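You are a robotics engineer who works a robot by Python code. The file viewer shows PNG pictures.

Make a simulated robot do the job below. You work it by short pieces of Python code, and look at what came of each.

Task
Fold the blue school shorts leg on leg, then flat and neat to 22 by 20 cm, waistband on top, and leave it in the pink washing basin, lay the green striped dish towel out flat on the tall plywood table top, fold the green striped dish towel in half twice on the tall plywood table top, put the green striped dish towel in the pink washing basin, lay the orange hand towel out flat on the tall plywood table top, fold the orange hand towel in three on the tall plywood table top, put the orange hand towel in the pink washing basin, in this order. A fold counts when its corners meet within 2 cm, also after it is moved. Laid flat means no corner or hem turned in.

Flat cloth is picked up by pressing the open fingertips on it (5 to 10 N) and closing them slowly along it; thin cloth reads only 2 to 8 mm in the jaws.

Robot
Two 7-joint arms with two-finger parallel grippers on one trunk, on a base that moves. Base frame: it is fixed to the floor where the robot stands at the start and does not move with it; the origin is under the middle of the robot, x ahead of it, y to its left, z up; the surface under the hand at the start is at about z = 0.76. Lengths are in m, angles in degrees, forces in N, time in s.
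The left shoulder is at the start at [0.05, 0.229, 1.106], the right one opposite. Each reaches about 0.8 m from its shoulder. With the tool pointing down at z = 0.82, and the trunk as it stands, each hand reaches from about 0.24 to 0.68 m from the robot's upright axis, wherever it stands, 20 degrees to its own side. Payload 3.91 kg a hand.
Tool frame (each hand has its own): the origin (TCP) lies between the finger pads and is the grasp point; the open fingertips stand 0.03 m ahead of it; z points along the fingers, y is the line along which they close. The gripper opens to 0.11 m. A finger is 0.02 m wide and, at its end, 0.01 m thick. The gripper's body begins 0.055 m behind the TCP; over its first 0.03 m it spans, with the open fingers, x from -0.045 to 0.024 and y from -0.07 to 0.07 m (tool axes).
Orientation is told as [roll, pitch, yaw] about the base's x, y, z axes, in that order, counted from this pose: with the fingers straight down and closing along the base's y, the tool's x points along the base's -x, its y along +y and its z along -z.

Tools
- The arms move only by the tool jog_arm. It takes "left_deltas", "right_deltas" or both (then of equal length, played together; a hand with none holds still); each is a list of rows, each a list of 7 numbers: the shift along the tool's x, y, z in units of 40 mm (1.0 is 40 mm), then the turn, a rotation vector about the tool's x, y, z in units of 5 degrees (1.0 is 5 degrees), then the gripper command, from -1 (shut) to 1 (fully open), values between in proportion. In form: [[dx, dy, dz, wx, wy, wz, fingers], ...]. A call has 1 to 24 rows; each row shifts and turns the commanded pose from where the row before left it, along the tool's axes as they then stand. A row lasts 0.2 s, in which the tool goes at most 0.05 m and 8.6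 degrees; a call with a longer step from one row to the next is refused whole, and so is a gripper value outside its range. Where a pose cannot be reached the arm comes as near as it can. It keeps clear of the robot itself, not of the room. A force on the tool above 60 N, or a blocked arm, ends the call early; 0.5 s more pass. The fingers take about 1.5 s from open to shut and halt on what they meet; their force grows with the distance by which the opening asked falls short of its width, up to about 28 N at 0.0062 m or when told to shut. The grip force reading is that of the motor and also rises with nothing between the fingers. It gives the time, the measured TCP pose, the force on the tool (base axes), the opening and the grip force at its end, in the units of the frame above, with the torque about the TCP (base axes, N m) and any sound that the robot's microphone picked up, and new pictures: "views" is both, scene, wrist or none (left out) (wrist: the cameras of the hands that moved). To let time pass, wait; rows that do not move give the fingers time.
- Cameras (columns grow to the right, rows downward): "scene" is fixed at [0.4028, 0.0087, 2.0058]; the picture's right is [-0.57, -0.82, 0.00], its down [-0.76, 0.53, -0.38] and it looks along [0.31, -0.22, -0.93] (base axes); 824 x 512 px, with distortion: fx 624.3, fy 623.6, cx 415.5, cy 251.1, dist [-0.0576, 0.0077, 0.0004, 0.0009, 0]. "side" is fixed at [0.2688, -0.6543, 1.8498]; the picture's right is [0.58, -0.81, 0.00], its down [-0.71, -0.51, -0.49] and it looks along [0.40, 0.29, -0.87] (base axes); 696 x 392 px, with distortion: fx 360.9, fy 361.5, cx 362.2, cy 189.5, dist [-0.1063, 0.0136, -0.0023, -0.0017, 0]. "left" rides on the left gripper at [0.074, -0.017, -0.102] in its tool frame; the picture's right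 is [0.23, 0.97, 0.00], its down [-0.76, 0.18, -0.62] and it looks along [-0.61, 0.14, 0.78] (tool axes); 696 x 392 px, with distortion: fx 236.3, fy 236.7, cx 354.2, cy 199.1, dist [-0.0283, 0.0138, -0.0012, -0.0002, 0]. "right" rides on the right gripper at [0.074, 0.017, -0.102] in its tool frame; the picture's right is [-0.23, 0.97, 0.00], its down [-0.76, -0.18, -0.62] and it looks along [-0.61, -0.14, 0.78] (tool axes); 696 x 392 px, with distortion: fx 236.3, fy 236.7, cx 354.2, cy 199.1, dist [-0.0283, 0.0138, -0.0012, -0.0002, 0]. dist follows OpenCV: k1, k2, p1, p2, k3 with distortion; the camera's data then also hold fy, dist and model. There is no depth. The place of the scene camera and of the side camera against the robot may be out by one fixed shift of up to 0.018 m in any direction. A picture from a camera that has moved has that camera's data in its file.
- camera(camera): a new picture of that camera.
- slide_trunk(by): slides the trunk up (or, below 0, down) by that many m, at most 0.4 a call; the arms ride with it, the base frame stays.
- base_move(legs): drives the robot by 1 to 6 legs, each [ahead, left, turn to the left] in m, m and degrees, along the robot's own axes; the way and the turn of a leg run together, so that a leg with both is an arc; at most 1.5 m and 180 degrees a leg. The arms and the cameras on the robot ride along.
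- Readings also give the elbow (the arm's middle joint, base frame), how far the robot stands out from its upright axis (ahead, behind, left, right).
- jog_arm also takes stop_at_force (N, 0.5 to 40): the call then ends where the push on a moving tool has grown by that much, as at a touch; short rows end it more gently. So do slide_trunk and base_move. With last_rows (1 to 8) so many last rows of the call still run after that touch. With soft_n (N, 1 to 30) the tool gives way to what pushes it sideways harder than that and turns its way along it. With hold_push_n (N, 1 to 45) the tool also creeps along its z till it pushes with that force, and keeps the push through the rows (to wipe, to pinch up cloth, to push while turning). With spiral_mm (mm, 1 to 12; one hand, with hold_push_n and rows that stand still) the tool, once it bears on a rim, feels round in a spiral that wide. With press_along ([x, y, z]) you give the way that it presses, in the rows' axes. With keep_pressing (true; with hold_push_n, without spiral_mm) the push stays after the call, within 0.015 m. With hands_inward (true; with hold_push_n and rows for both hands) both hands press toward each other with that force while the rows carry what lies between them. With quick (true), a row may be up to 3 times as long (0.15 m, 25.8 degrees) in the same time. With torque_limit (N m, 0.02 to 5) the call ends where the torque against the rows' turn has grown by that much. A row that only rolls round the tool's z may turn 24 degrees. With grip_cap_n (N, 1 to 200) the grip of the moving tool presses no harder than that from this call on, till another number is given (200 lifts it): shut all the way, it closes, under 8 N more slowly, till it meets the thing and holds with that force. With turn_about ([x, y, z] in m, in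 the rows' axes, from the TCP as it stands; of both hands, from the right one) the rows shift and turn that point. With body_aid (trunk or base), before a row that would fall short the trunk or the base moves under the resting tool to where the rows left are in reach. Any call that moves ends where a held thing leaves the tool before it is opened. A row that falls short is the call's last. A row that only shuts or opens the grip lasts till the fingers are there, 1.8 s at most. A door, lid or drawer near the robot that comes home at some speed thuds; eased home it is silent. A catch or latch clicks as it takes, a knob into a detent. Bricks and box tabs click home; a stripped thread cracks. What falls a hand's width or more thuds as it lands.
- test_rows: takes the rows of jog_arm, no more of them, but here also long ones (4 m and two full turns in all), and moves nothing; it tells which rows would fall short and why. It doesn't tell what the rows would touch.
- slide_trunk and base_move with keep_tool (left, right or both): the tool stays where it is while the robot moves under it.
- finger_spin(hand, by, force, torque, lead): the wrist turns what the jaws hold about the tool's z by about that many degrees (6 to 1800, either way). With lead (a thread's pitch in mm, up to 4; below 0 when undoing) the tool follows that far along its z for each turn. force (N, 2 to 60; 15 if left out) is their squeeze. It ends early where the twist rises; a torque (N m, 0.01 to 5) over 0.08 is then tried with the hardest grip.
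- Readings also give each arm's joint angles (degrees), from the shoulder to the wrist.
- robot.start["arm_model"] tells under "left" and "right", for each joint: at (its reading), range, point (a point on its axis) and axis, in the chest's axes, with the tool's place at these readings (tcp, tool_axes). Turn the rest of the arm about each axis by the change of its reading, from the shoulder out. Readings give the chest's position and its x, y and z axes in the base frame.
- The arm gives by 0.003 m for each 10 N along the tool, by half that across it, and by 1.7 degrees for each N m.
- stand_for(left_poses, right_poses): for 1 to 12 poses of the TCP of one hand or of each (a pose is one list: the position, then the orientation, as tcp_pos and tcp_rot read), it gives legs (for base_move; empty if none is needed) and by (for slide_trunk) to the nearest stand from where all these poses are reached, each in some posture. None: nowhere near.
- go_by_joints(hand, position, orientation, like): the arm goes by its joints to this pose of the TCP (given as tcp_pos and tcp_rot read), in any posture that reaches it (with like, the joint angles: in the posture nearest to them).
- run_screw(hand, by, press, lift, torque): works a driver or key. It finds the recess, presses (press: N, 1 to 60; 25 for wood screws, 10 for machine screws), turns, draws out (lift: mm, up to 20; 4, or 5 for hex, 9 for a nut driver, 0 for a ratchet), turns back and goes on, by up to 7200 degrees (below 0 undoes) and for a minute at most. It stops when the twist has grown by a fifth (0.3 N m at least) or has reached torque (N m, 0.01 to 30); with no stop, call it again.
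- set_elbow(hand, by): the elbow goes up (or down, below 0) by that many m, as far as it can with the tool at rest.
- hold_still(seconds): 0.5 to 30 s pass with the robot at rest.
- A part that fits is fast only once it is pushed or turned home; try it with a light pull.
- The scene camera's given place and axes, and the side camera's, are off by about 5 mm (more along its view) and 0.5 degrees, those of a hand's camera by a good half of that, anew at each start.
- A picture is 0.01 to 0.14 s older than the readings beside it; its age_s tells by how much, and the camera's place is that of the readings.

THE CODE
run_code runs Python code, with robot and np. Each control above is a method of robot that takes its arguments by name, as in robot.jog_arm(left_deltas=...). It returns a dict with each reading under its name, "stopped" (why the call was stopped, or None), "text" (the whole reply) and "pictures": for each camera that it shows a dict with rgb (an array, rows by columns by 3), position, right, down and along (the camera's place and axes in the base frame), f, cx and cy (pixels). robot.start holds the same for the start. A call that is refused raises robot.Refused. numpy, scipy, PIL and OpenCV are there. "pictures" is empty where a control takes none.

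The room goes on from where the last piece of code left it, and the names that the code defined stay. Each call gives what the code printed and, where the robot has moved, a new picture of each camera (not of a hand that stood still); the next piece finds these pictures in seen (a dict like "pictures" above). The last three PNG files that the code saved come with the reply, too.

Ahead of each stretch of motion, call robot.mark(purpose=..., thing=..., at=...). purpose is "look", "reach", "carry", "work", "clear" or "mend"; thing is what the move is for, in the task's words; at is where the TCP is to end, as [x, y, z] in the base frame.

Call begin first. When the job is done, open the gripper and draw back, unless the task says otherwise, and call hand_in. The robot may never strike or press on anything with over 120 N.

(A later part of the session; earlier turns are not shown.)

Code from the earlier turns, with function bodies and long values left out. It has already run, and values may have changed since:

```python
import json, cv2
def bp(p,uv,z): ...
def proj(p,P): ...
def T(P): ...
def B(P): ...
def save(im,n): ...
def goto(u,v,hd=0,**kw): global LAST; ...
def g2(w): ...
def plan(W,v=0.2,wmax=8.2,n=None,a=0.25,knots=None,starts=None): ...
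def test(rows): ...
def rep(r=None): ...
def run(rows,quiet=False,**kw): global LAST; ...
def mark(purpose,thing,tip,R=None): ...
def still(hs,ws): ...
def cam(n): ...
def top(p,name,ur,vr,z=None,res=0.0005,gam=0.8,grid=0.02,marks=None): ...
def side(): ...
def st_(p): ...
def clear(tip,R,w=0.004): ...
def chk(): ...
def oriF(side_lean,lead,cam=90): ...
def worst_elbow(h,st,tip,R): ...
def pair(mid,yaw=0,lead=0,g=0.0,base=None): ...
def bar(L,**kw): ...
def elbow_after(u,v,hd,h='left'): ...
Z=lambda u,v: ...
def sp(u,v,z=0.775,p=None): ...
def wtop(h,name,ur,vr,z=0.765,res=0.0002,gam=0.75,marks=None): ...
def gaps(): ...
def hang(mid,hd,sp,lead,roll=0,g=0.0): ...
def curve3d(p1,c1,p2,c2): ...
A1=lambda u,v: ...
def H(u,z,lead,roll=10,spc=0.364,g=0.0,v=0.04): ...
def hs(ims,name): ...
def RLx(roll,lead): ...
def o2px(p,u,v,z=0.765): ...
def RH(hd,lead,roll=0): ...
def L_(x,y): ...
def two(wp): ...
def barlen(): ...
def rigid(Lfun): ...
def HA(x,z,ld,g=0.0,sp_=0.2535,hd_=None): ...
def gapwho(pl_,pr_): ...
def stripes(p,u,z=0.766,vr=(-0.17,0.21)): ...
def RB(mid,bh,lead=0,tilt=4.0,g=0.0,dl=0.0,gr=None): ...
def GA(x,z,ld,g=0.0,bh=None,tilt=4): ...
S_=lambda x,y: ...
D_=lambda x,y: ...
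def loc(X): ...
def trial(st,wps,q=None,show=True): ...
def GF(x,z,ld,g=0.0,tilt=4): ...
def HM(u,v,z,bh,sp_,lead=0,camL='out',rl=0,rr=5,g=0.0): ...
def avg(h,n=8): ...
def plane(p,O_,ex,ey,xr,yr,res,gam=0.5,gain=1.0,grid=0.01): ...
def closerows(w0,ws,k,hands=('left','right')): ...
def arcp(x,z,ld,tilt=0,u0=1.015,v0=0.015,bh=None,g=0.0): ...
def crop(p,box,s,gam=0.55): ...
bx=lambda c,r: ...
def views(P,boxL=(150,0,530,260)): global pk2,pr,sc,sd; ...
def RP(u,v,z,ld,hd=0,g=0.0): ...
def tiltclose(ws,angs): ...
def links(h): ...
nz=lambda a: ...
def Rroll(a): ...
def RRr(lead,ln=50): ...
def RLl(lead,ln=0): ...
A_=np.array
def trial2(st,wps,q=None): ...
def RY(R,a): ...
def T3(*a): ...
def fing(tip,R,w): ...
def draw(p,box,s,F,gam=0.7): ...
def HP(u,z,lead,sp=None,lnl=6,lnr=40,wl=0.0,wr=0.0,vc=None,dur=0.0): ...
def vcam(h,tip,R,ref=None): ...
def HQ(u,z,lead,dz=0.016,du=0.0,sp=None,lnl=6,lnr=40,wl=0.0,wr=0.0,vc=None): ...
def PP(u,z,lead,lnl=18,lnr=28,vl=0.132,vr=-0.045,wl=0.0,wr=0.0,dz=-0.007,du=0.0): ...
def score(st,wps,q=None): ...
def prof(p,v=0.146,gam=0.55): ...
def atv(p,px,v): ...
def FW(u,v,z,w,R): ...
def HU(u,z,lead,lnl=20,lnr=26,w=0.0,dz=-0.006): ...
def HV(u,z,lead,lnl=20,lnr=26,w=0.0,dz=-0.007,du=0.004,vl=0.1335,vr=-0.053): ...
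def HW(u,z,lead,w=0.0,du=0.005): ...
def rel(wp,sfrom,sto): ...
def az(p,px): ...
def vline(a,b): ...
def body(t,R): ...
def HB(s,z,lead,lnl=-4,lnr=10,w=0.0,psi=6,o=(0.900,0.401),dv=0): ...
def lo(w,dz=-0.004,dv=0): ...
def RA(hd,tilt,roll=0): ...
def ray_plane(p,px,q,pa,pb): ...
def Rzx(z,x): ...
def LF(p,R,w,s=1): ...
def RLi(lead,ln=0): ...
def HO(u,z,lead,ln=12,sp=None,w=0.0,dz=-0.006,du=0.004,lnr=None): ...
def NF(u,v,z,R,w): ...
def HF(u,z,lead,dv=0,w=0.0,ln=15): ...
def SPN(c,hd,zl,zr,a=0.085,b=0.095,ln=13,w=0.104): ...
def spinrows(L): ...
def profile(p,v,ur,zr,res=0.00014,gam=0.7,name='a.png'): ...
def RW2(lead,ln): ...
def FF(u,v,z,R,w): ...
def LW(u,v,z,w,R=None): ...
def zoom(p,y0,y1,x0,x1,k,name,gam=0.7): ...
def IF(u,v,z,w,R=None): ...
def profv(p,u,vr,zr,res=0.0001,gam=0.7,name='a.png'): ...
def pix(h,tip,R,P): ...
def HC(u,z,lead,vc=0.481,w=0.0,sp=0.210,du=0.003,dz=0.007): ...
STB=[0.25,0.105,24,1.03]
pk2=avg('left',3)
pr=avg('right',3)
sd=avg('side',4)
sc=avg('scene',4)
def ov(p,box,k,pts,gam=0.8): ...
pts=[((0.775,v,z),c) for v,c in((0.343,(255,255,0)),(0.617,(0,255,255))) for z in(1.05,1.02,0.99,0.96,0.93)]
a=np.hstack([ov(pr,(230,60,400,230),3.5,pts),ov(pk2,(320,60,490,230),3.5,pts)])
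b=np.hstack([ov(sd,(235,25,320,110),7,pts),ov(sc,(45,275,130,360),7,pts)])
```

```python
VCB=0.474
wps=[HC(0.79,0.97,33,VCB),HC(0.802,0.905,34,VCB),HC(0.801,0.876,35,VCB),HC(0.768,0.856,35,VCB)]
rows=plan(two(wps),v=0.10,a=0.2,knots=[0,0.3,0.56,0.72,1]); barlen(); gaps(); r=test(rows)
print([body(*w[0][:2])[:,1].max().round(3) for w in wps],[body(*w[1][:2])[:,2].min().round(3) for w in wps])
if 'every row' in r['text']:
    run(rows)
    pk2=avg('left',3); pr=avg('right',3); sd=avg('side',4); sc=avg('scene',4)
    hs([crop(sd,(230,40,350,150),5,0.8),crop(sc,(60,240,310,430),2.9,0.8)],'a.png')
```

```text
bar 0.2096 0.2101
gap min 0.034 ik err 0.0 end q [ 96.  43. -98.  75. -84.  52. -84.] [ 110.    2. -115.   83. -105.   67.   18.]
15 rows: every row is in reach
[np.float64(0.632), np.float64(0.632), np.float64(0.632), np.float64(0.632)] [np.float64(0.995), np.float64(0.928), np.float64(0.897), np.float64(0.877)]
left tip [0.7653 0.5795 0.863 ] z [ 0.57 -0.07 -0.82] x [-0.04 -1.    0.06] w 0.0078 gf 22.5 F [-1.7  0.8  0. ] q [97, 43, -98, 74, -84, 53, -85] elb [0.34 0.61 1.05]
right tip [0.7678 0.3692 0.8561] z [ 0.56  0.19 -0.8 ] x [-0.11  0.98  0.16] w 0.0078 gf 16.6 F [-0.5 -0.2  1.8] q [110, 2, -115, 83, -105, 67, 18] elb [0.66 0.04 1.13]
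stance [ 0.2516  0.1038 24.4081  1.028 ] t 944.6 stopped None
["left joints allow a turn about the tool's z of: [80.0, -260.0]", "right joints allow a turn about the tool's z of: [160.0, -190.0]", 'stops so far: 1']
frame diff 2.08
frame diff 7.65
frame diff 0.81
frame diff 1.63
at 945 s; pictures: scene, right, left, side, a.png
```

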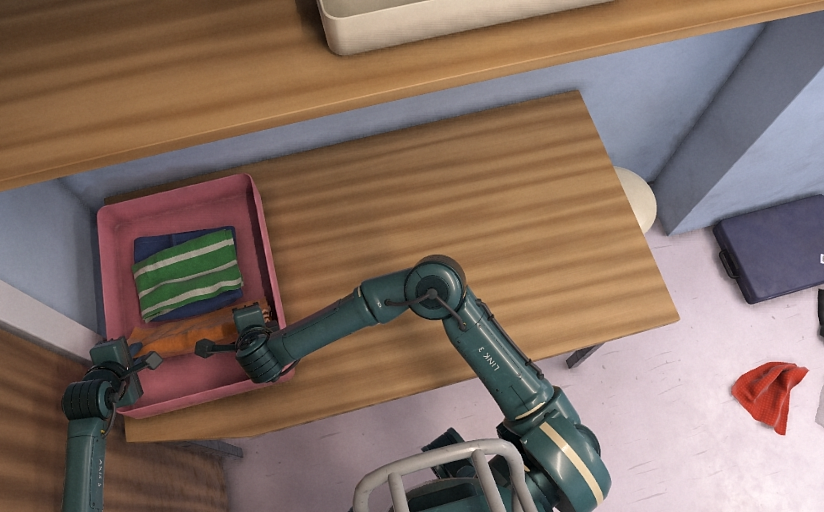

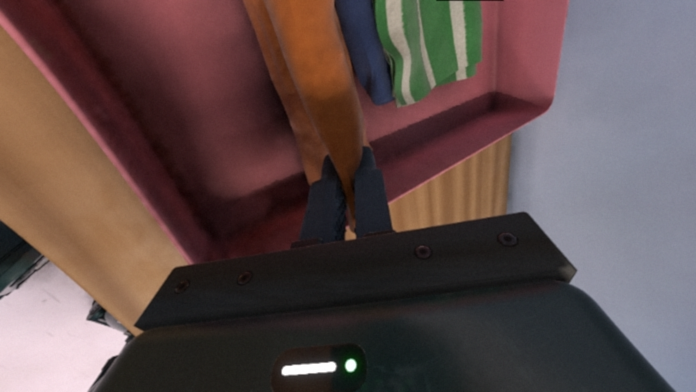

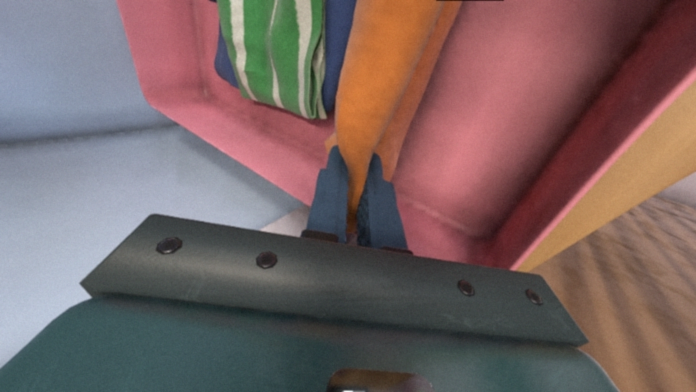

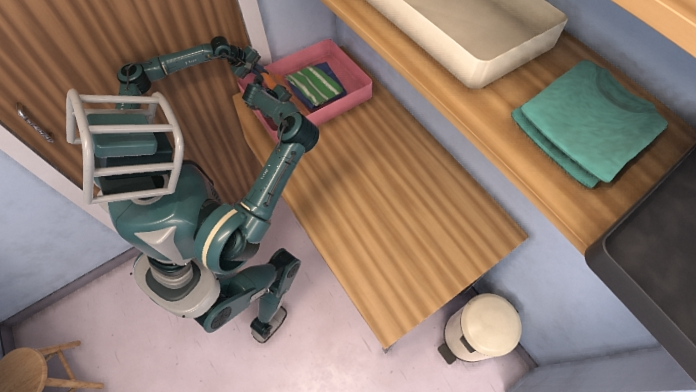

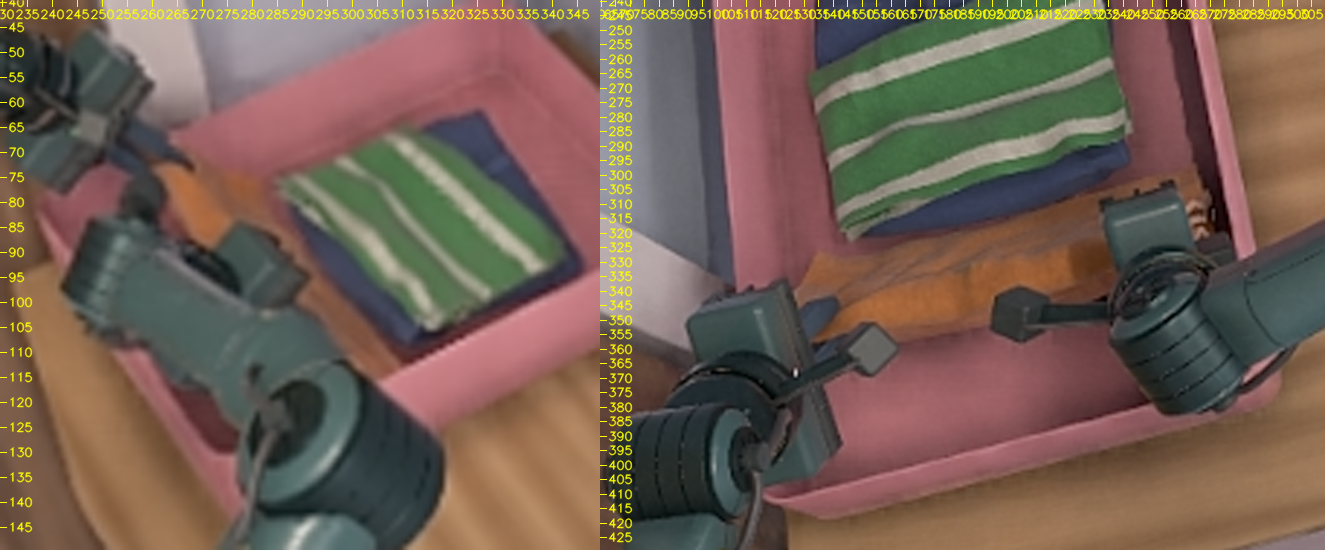

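```python
top(sc,'a.png',(0.66,0.92),(0.29,0.67),z=0.772,res=0.0004,gam=0.7)
hs([crop(pk2,(300,60,460,220),4.3,0.6),crop(pr,(250,60,410,220),4.3,0.55)],'b.png')
```

```text
at 945 s; pictures: a.png, b.png
```

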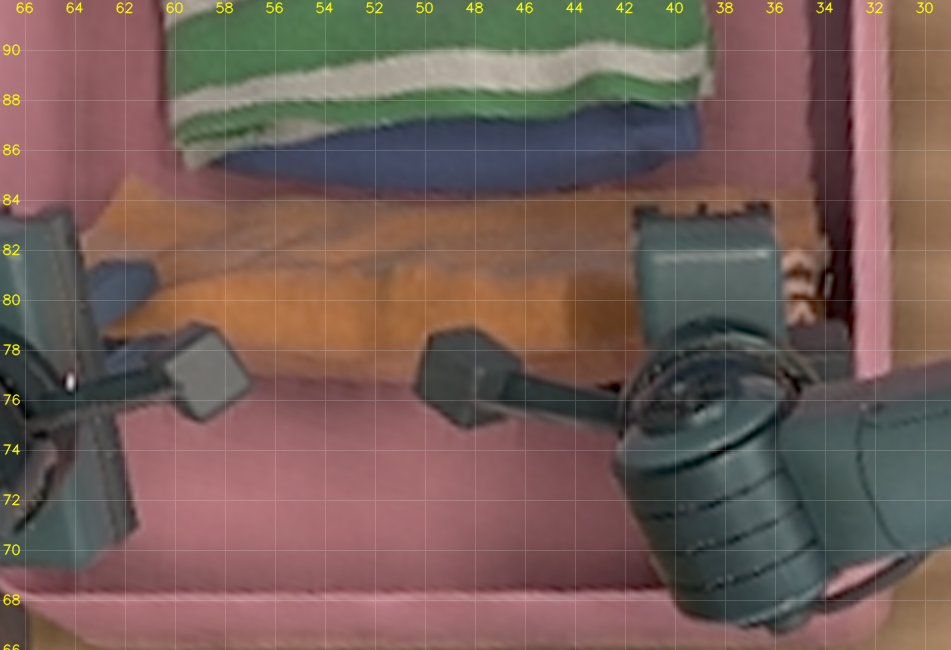

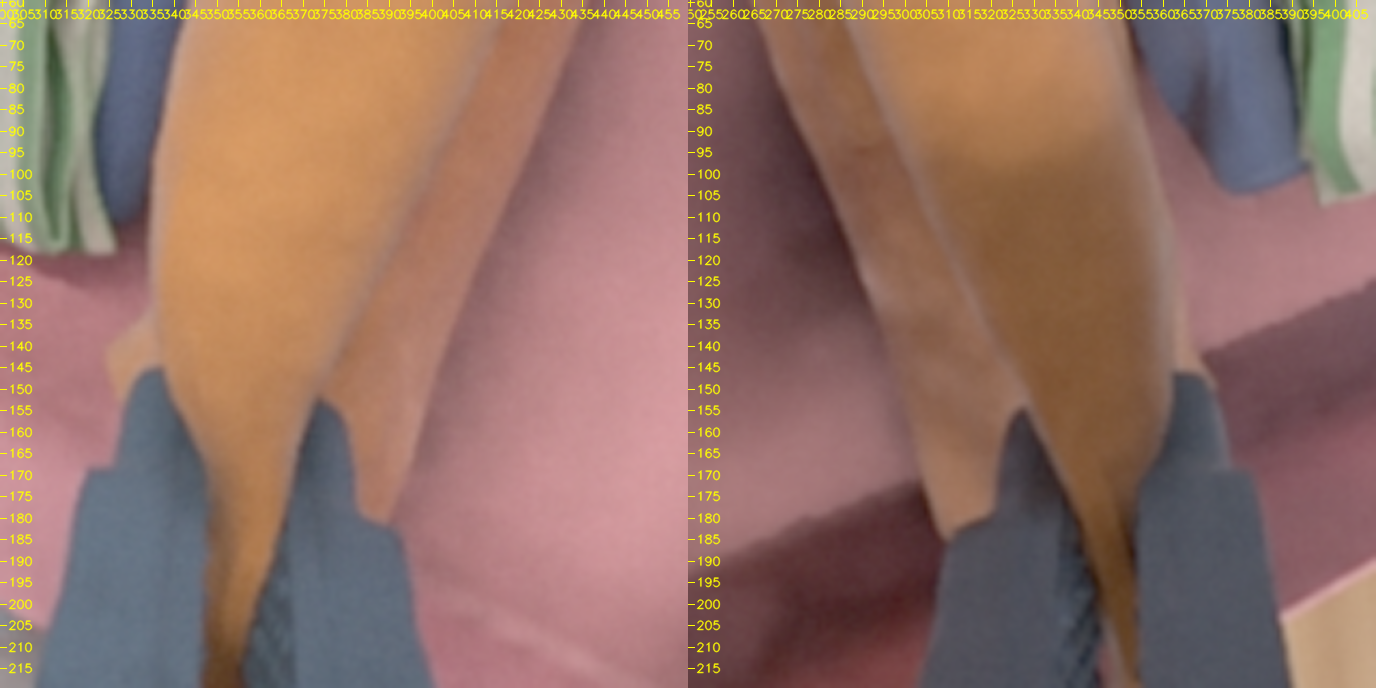

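```python
wps=[HC(0.738,0.835,31,VCB),HC(0.719,0.808,17,VCB)]
rows=plan(two(wps),v=0.06,a=0.2); barlen(); r=test(rows)
def rimclr(t,R,w):
    b=body(t,R); return round(b[:,2].min()-0.848,3), round((0.662-t[0])*-R[0,1]*np.sign(R[0,1])-(0.848-t[2])*abs(R[2,1])-w/2-0.016,3)
print([rimclr(t,R,0.008) for t,R in zip(*plan.tr['right'][:2])])
if 'every row' in r['text']:
    run(rows,stop_at_force=6)
    pk2=avg('left',3); pr=avg('right',3); sd=avg('side',4); sc=avg('scene',4)
    top(sc,'a.png',(0.66,0.92),(0.29,0.67),z=0.774,res=0.0004,gam=0.7)
    hs([crop(pk2,(270,60,460,220),3.6,0.6),crop(pr,(250,60,440,220),3.6,0.55)],'b.png')
```

```text
bar 0.2101 0.2103
6 rows: every row is in reach
[(np.float64(0.027), np.float64(0.064)), (np.float64(0.022), np.float64(0.052)), (np.float64(0.016), np.float64(0.04)), (np.float64(0.015), np.float64(0.032)), (np.float64(0.013), np.float64(0.026)), (np.float64(0.011), np.float64(0.023))]
left tip [0.7161 0.5782 0.8146] z [ 0.29 -0.07 -0.95] x [-0.02 -1.    0.07] w 0.0078 gf 22.4 F [-0.8  0.4 -0.4] q [96, 40, -102, 71, -81, 67, -85] elb [0.35 0.6  1.05]
right tip [0.7192 0.3688 0.8087] z [ 0.29  0.19 -0.94] x [-0.06  0.98  0.18] w 0.0078 gf 15.9 F [-0.3 -0.3  0.5] q [103, 4, -110, 81, -93, 66, 12] elb [0.67 0.04 1.09]
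stance [ 0.2514  0.104  24.4081  1.028 ] t 947.6 stopped None
["left joints allow a turn about the tool's z of: [80.0, -260.0]", "right joints allow a turn about the tool's z of: [160.0, -180.0]", 'stops so far: 1']
frame diff 6.48
frame diff 4.73
frame diff 0.81
frame diff 1.63
at 948 s; pictures: scene, right, left, side, a.png, b.png
```

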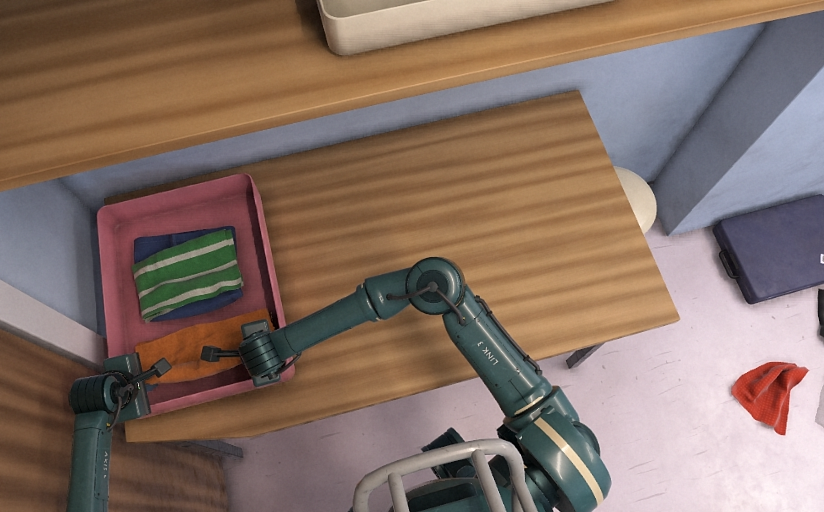

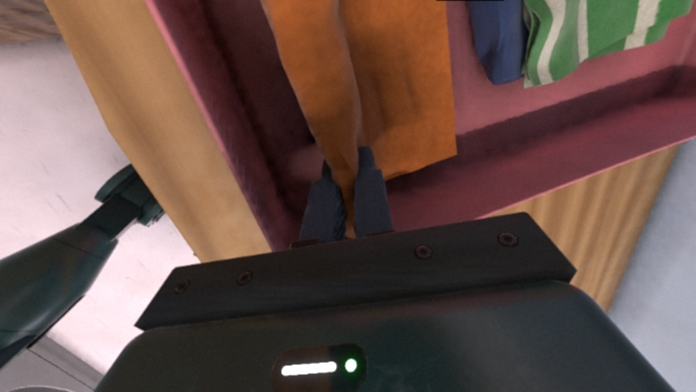

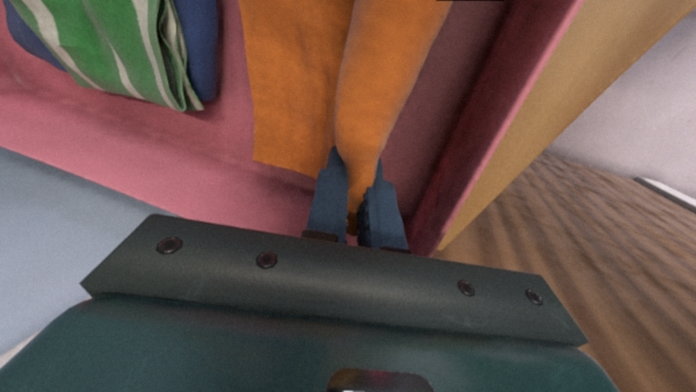

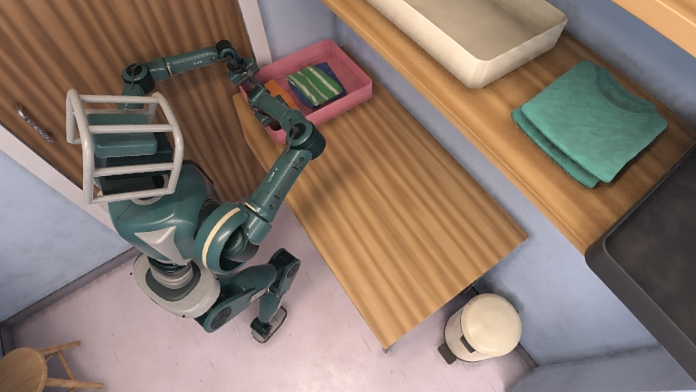

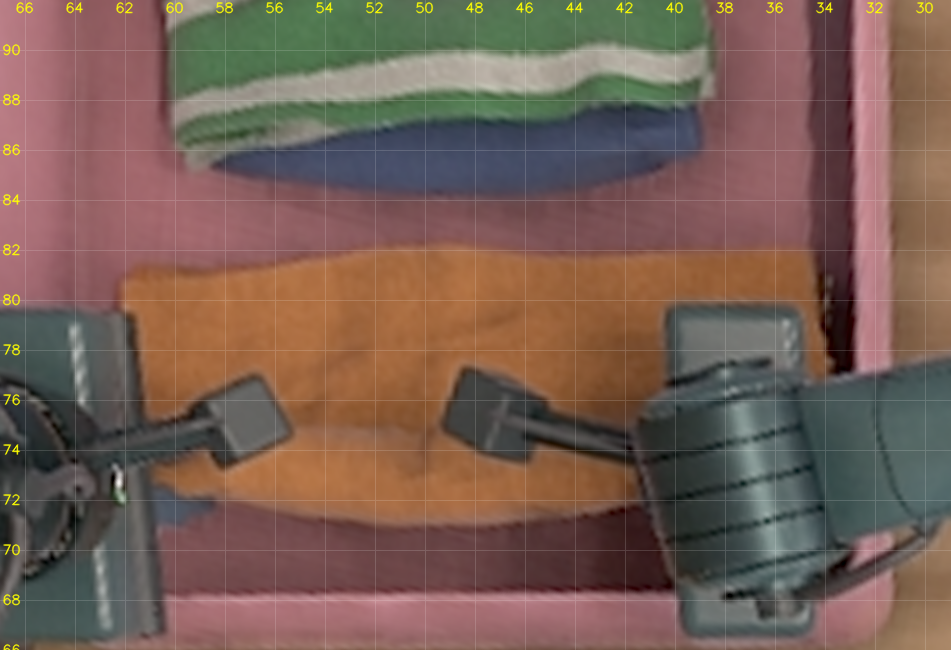

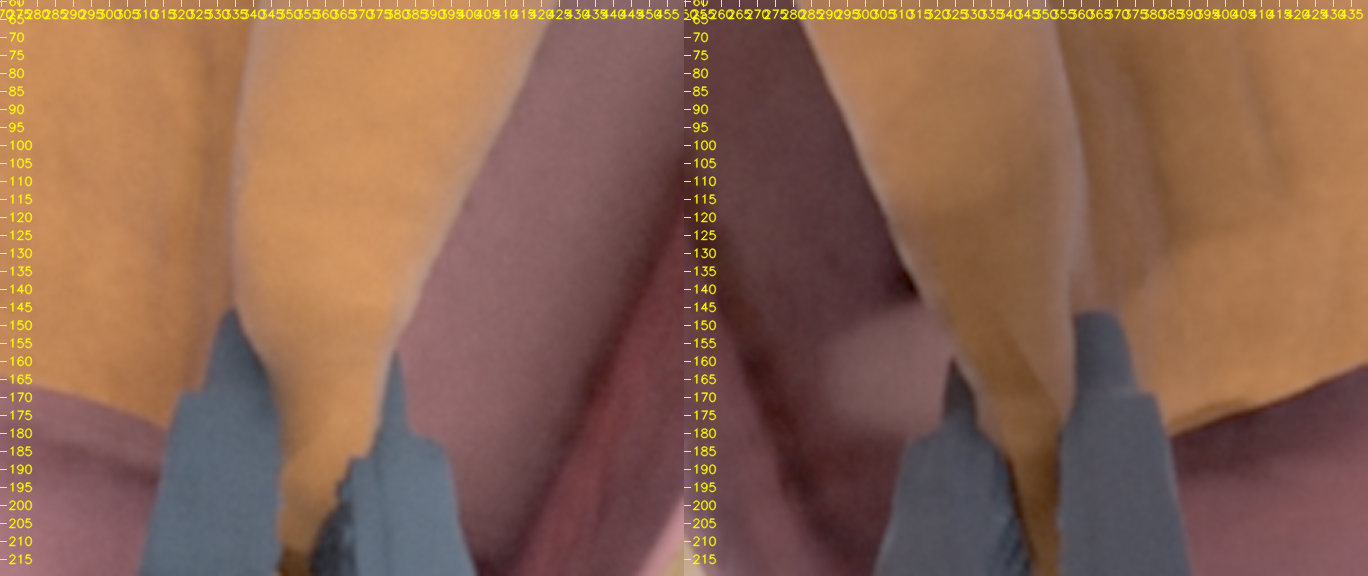

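```python
def HD(u,z,lead,w=0.0,lnl=5,lnr=7):
    return (A_([u-0.003,VCB+0.105,z+0.007]),RLi(lead,lnl),w),(A_([u,VCB-0.105,z]),RRr(lead,lnr),w)
wps=[HD(0.716,0.792,8,lnr=8),HD(0.714,0.778,2)]
rows=plan(two(wps),v=0.03,a=0.2); gaps(); r=test(rows)
print([rimclr(t,R,0.008) for t,R in zip(*plan.tr['right'][:2])])
if 'every row' in r['text']:
    run(rows,stop_at_force=4)
    pk2=avg('left',3); pr=avg('right',3); sd=avg('side',4); sc=avg('scene',6)
    top(sc,'a.png',(0.66,0.92),(0.29,0.67),z=0.776,res=0.0004,gam=0.6)
    hs([crop(pk2,(200,60,420,220),3.1,0.6),crop(pr,(290,60,510,220),3.1,0.55)],'b.png')
```

```text
gap min 0.028 ik err 0.0 end q [  93.   28. -103.   51.  -75.   81.  -93.] [  96.    3. -105.   67.  -80.   71.   -3.]
6 rows: every row is in reach
[(np.float64(0.012), np.float64(0.023)), (np.float64(0.012), np.float64(0.024)), (np.float64(0.012), np.float64(0.025)), (np.float64(0.01), np.float64(0.027)), (np.float64(0.008), np.float64(0.028)), (np.float64(0.006), np.float64(0.03))]
left tip [0.7108 0.579  0.7866] z [ 0.04 -0.09 -1.  ] x [-0.   -1.    0.09] w 0.0075 gf 22.7 F [-0.8  0.2  2.1] q [93, 28, -103, 52, -76, 81, -93] elb [0.41 0.57 1.04]
right tip [0.7136 0.3692 0.7786] z [ 0.04  0.12 -0.99] x [-0.01  0.99  0.12] w 0.0078 gf 15.9 F [-0.6  0.6  1.5] q [96, 2, -106, 67, -80, 71, -3] elb [0.67 0.05 1.05]
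stance [ 0.2511  0.1037 24.4081  1.0281] t 949.5 stopped None
["left joints allow a turn about the tool's z of: [80.0, -270.0]", "right joints allow a turn about the tool's z of: [180.0, -170.0]", 'stops so far: 1']
frame diff 2.08
frame diff 9.31
frame diff 0.81
frame diff 1.63
at 949 s; pictures: scene, right, left, side, a.png, b.png
```

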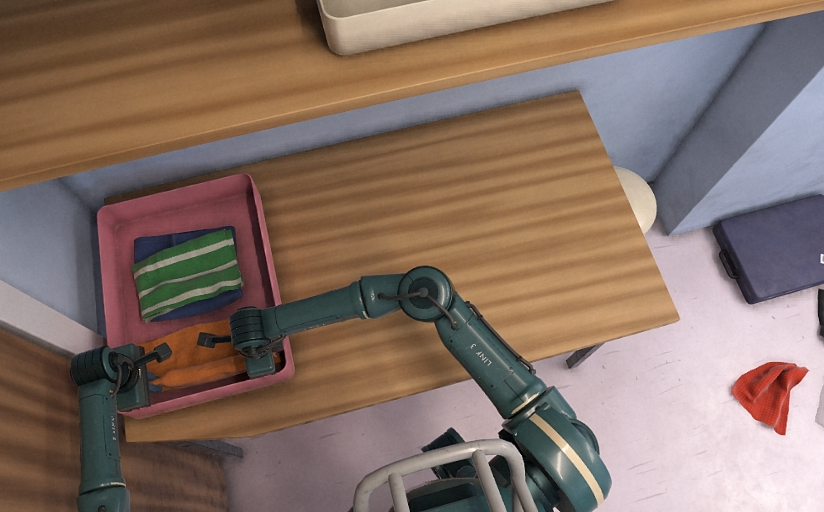

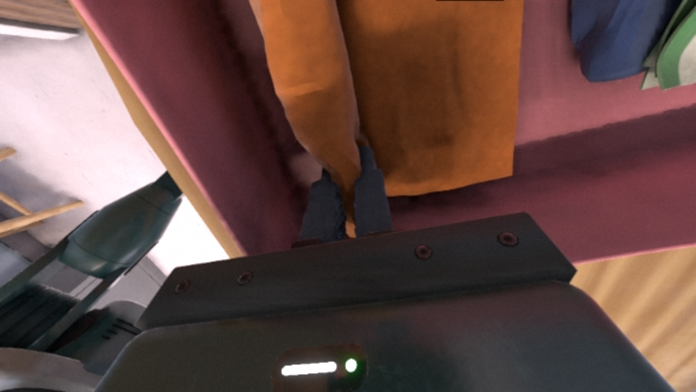

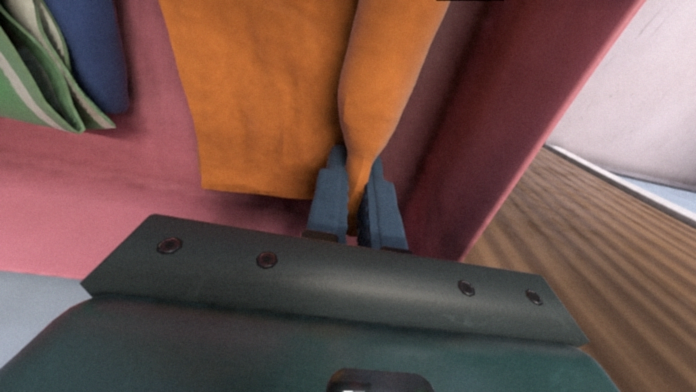

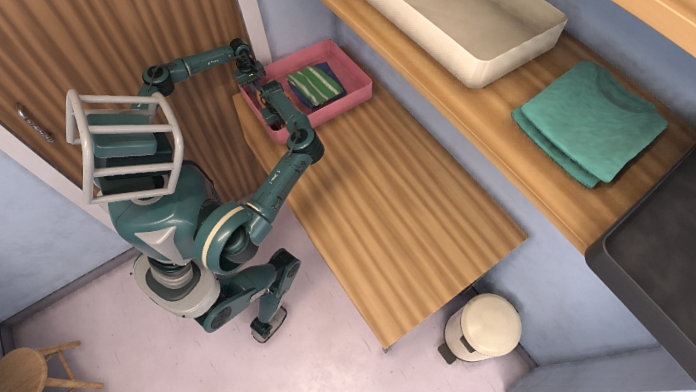

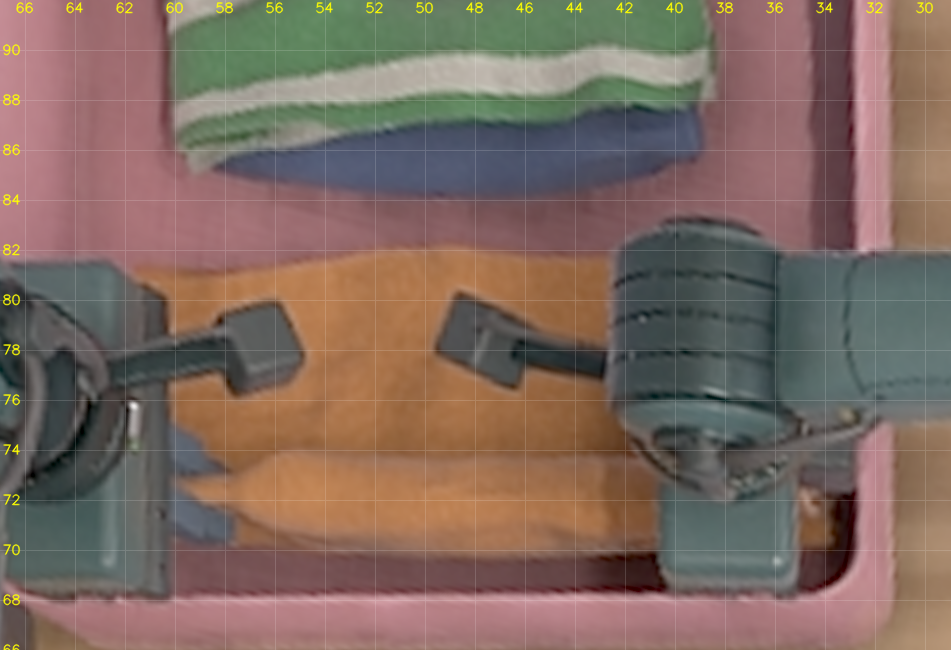

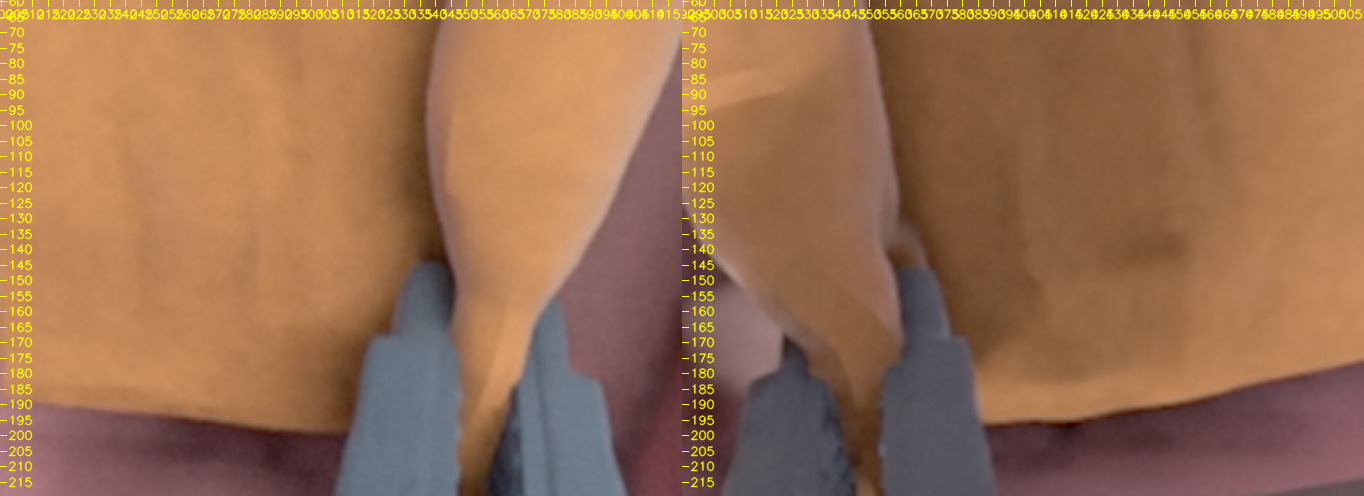

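```python
wps=[HD(0.709,0.782,1,0.018),HD(0.703,0.787,0,0.030),HD(0.702,0.82,0,0.032),HD(0.703,0.875,2,0.034)]
rows=plan(two(wps),v=0.07,a=0.15,knots=[0,0.2,0.42,0.7,1],n=13); gaps(); r=test(rows)
print([rimclr(t,R,w) for t,R,w in zip(*plan.tr['right'])])
if 'every row' in r['text']:
    mark('clear','orange hand towel',wps[-1][1][0],wps[-1][1][1])
    run(rows,stop_at_force=5)
    pk2=avg('left',4); pr=avg('right',4); sd=avg('side',4); sc=avg('scene',6)
    top(sc,'a.png',(0.66,0.92),(0.29,0.67),z=0.776,res=0.0004,gam=0.6)
    save(np.hstack([top(pk2,None,(0.64,0.88),(0.47,0.66),z=0.783,res=0.0003,gam=0.6),top(pr,None,(0.64,0.88),(0.30,0.49),z=0.776,res=0.0003,gam=0.55)]),'b.png')
```

```text
gap min 0.028 ik err 0.0 end q [ 102.   30. -101.   54.  -73.   91.  -91.] [ 105.    3. -100.   68.  -75.   80.   -2.]
13 rows: every row is in reach
[(np.float64(0.008), np.float64(0.031)), (np.float64(0.01), np.float64(0.026)), (np.float64(0.012), np.float64(0.021)), (np.float64(0.014), np.float64(0.016)), (np.float64(0.016), np.float64(0.012)), (np.float64(0.02), np.float64(0.01)), (np.float64(0.028), np.float64(0.009)), (np.float64(0.04), np.float64(0.008)), (np.float64(0.053), np.float64(0.008)), (np.float64(0.066), np.float64(0.008)), (np.float64(0.081), np.float64(0.008)), (np.float64(0.096), np.float64(0.008)), (np.float64(0.103), np.float64(0.009))]
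left tip [0.6998 0.5792 0.8804] z [ 0.03 -0.09 -1.  ] x [-0.   -1.    0.09] w 0.0333 gf 0.1 F [-0.4  0.1 -0.7] q [102, 30, -100, 54, -74, 91, -91] elb [0.39 0.57 1.08]
right tip [0.7038 0.3684 0.8738] z [ 0.03  0.13 -0.99] x [-0.01  0.99  0.13] w 0.0337 gf 0.0 F [-0.4  0.2 -0.2] q [105, 3, -101, 69, -74, 79, -2] elb [0.67 0.04 1.1 ]
stance [ 0.2513  0.104  24.4024  1.0298] t 954.6 stopped None
["left joints allow a turn about the tool's z of: [80.0, -270.0]", "right joints allow a turn about the tool's z of: [180.0, -170.0]", 'stops so far: 1']
frame diff 5.43
frame diff 3.02
frame diff 0.81
frame diff 1.62
at 955 s; pictures: scene, right, left, side, a.png, b.png
```

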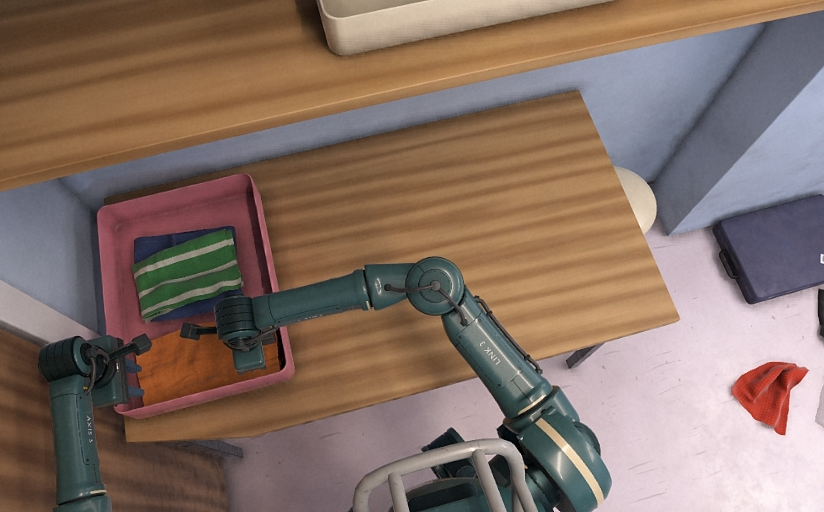

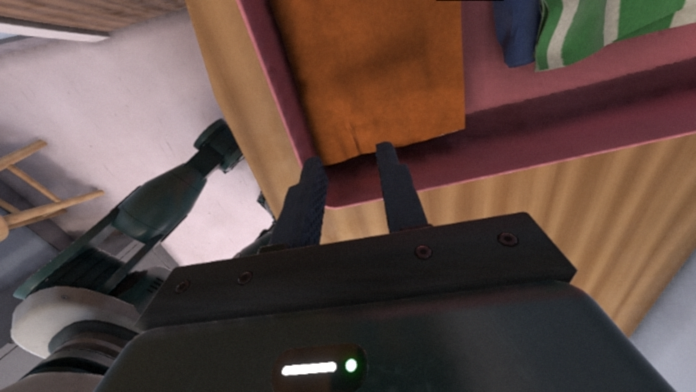

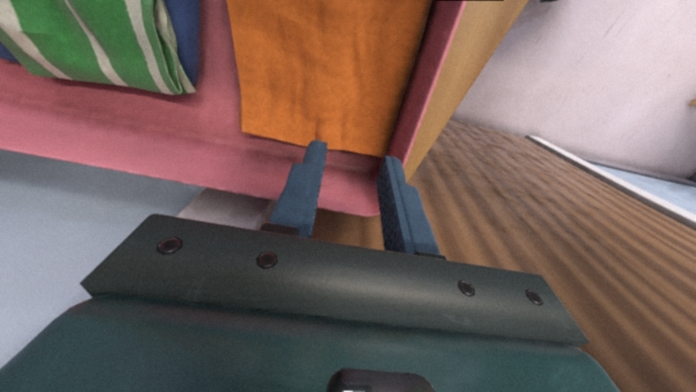

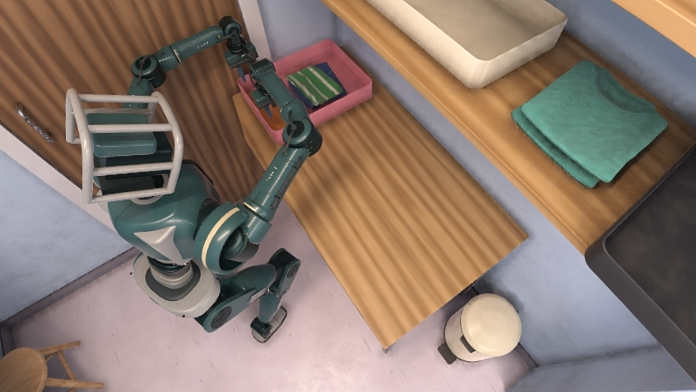

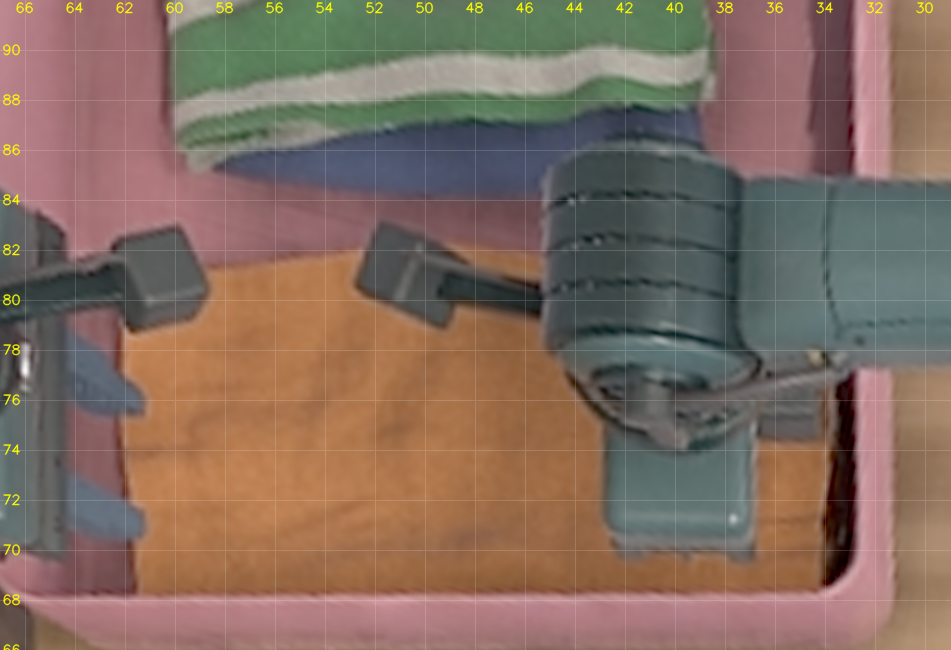

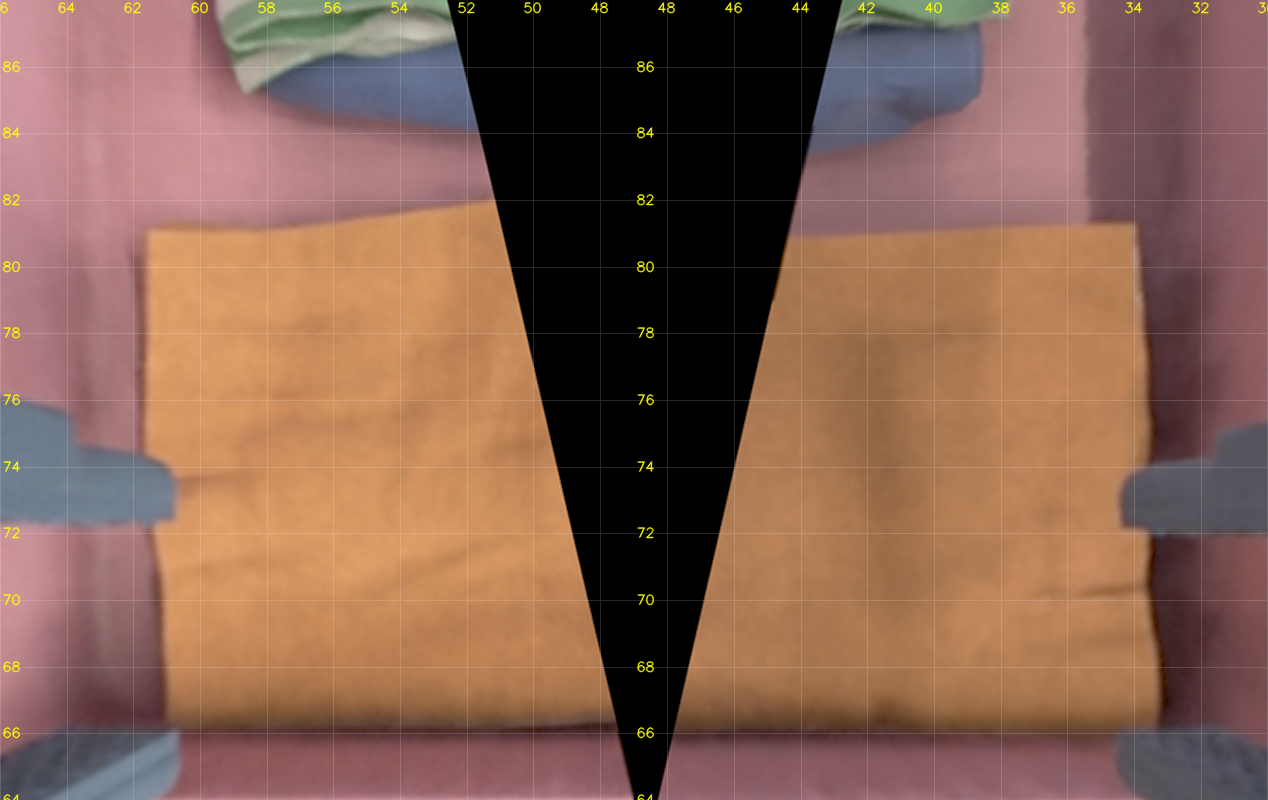

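```python
pk2=avg('left',10); pr=avg('right',10)
save(np.hstack([top(pk2,None,(0.76,0.83),(0.56,0.635),z=0.781,res=0.00011,gam=0.6,grid=0.01),top(pr,None,(0.76,0.83),(0.32,0.39),z=0.774,res=0.00011,gam=0.5,grid=0.01)]),'a.png')
save(np.hstack([top(pk2,None,(0.82,0.92),(0.53,0.62),z=0.80,res=0.00014,gam=0.6,grid=0.01),top(pr,None,(0.82,0.92),(0.36,0.45),z=0.795,res=0.00014,gam=0.5,grid=0.01)]),'b.png')
print(T(pk2['position']),T(pr['position']))
```

```text
frame diff 4.98
frame diff 1.63
code19:5: RuntimeWarning: invalid value encountered in sqrt
  im=ortho(p,ZT+0.004 if z is None else z,ur,vr,res,0); im=(255*(im/255.)**gam).astype(np.uint8); ov=im.copy()
[0.7134 0.517  1.0199] [0.7165 0.425  1.0157]
at 955 s; pictures: a.png, b.png
```

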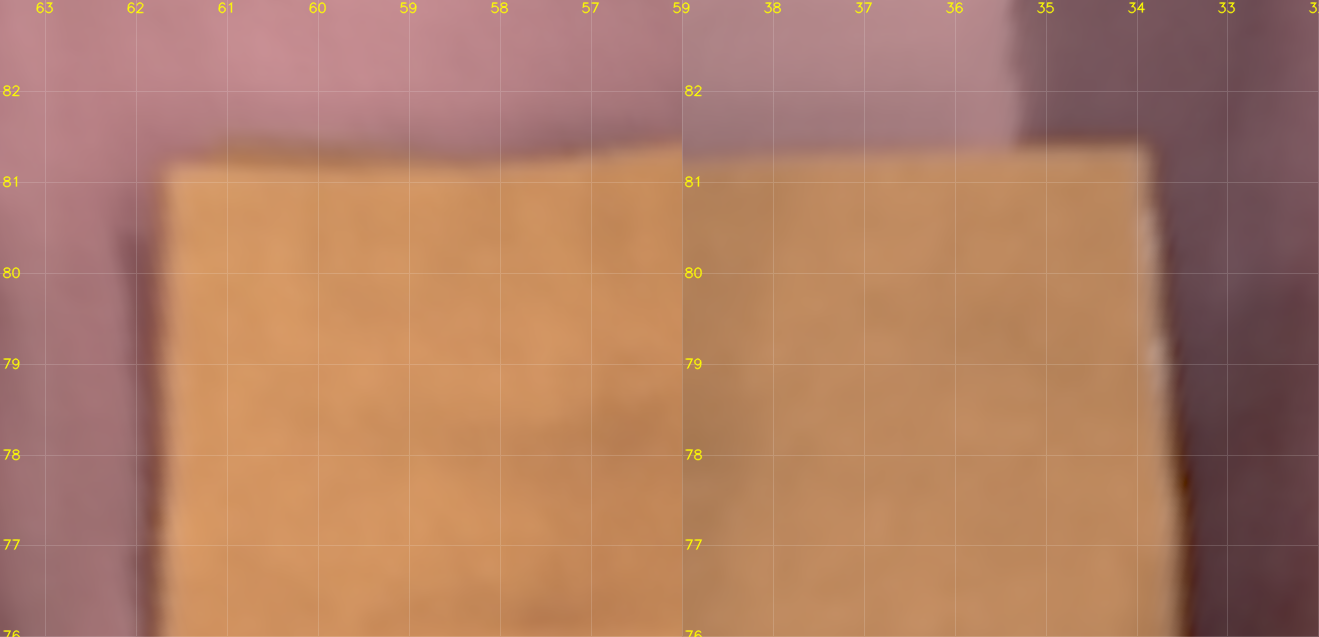

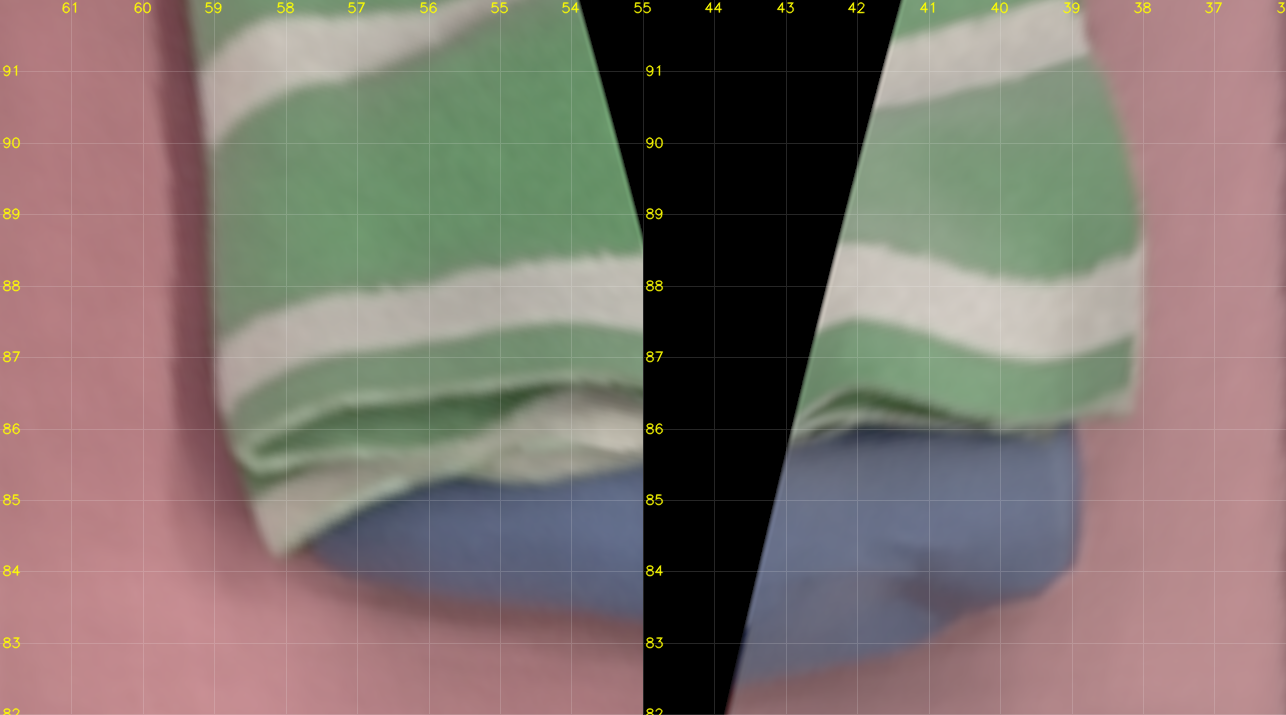

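```python
w=HD(0.690,0.925,10,0.11,6,9)
mark('clear','orange hand towel',w[1][0]+[-0.18,-0.08,0],w[1][1])
rows=plan(two([w]),v=0.08,a=0.3,n=6); gaps(); r=test(rows)
if 'every row' in r['text']:
    run(rows,quiet=True)
    LAST=robot.base_move(legs=[[-0.22,0,0]]); LAST=robot.hold_still(seconds=1.5); rep()
    sc=avg('scene',12); sd=avg('side',6)
    top(sc,'a.png',(0.64,1.12),(0.29,0.67),z=0.778,res=0.0005,gam=0.65)
    top(sc,'b.png',(0.67,0.85),(0.31,0.39),z=0.772,res=0.0002,gam=0.45,grid=0.01)
```

```text
gap min 0.029 ik err 0.0 end q [107.  38. -97.  66. -74.  88. -88.] [ 112.    4. -100.   76.  -77.   79.    5.]
6 rows: every row is in reach
left tip [0.4832 0.4856 0.9322] z [ 0.18 -0.1  -0.98] x [-0.02 -0.99  0.1 ] w 0.1102 gf 0.1 F [-0.7  0.5 -0.6] q [108, 38, -99, 66, -72, 87, -88] elb [0.15 0.5  1.1 ]
right tip [0.4856 0.2759 0.9248] z [ 0.17  0.15 -0.97] x [-0.02  0.99  0.15] w 0.1102 gf 0.1 F [-0.1  0.3  0.2] q [112, 4, -100, 76, -77, 80, 4] elb [ 0.45 -0.06  1.14]
stance [ 0.0466  0.0112 24.3106  1.0292] t 959.3 stopped None
['stops so far: 1']
frame diff 1.62
frame diff 0.81
at 959 s; pictures: scene, right, left, side, a.png, b.png
```

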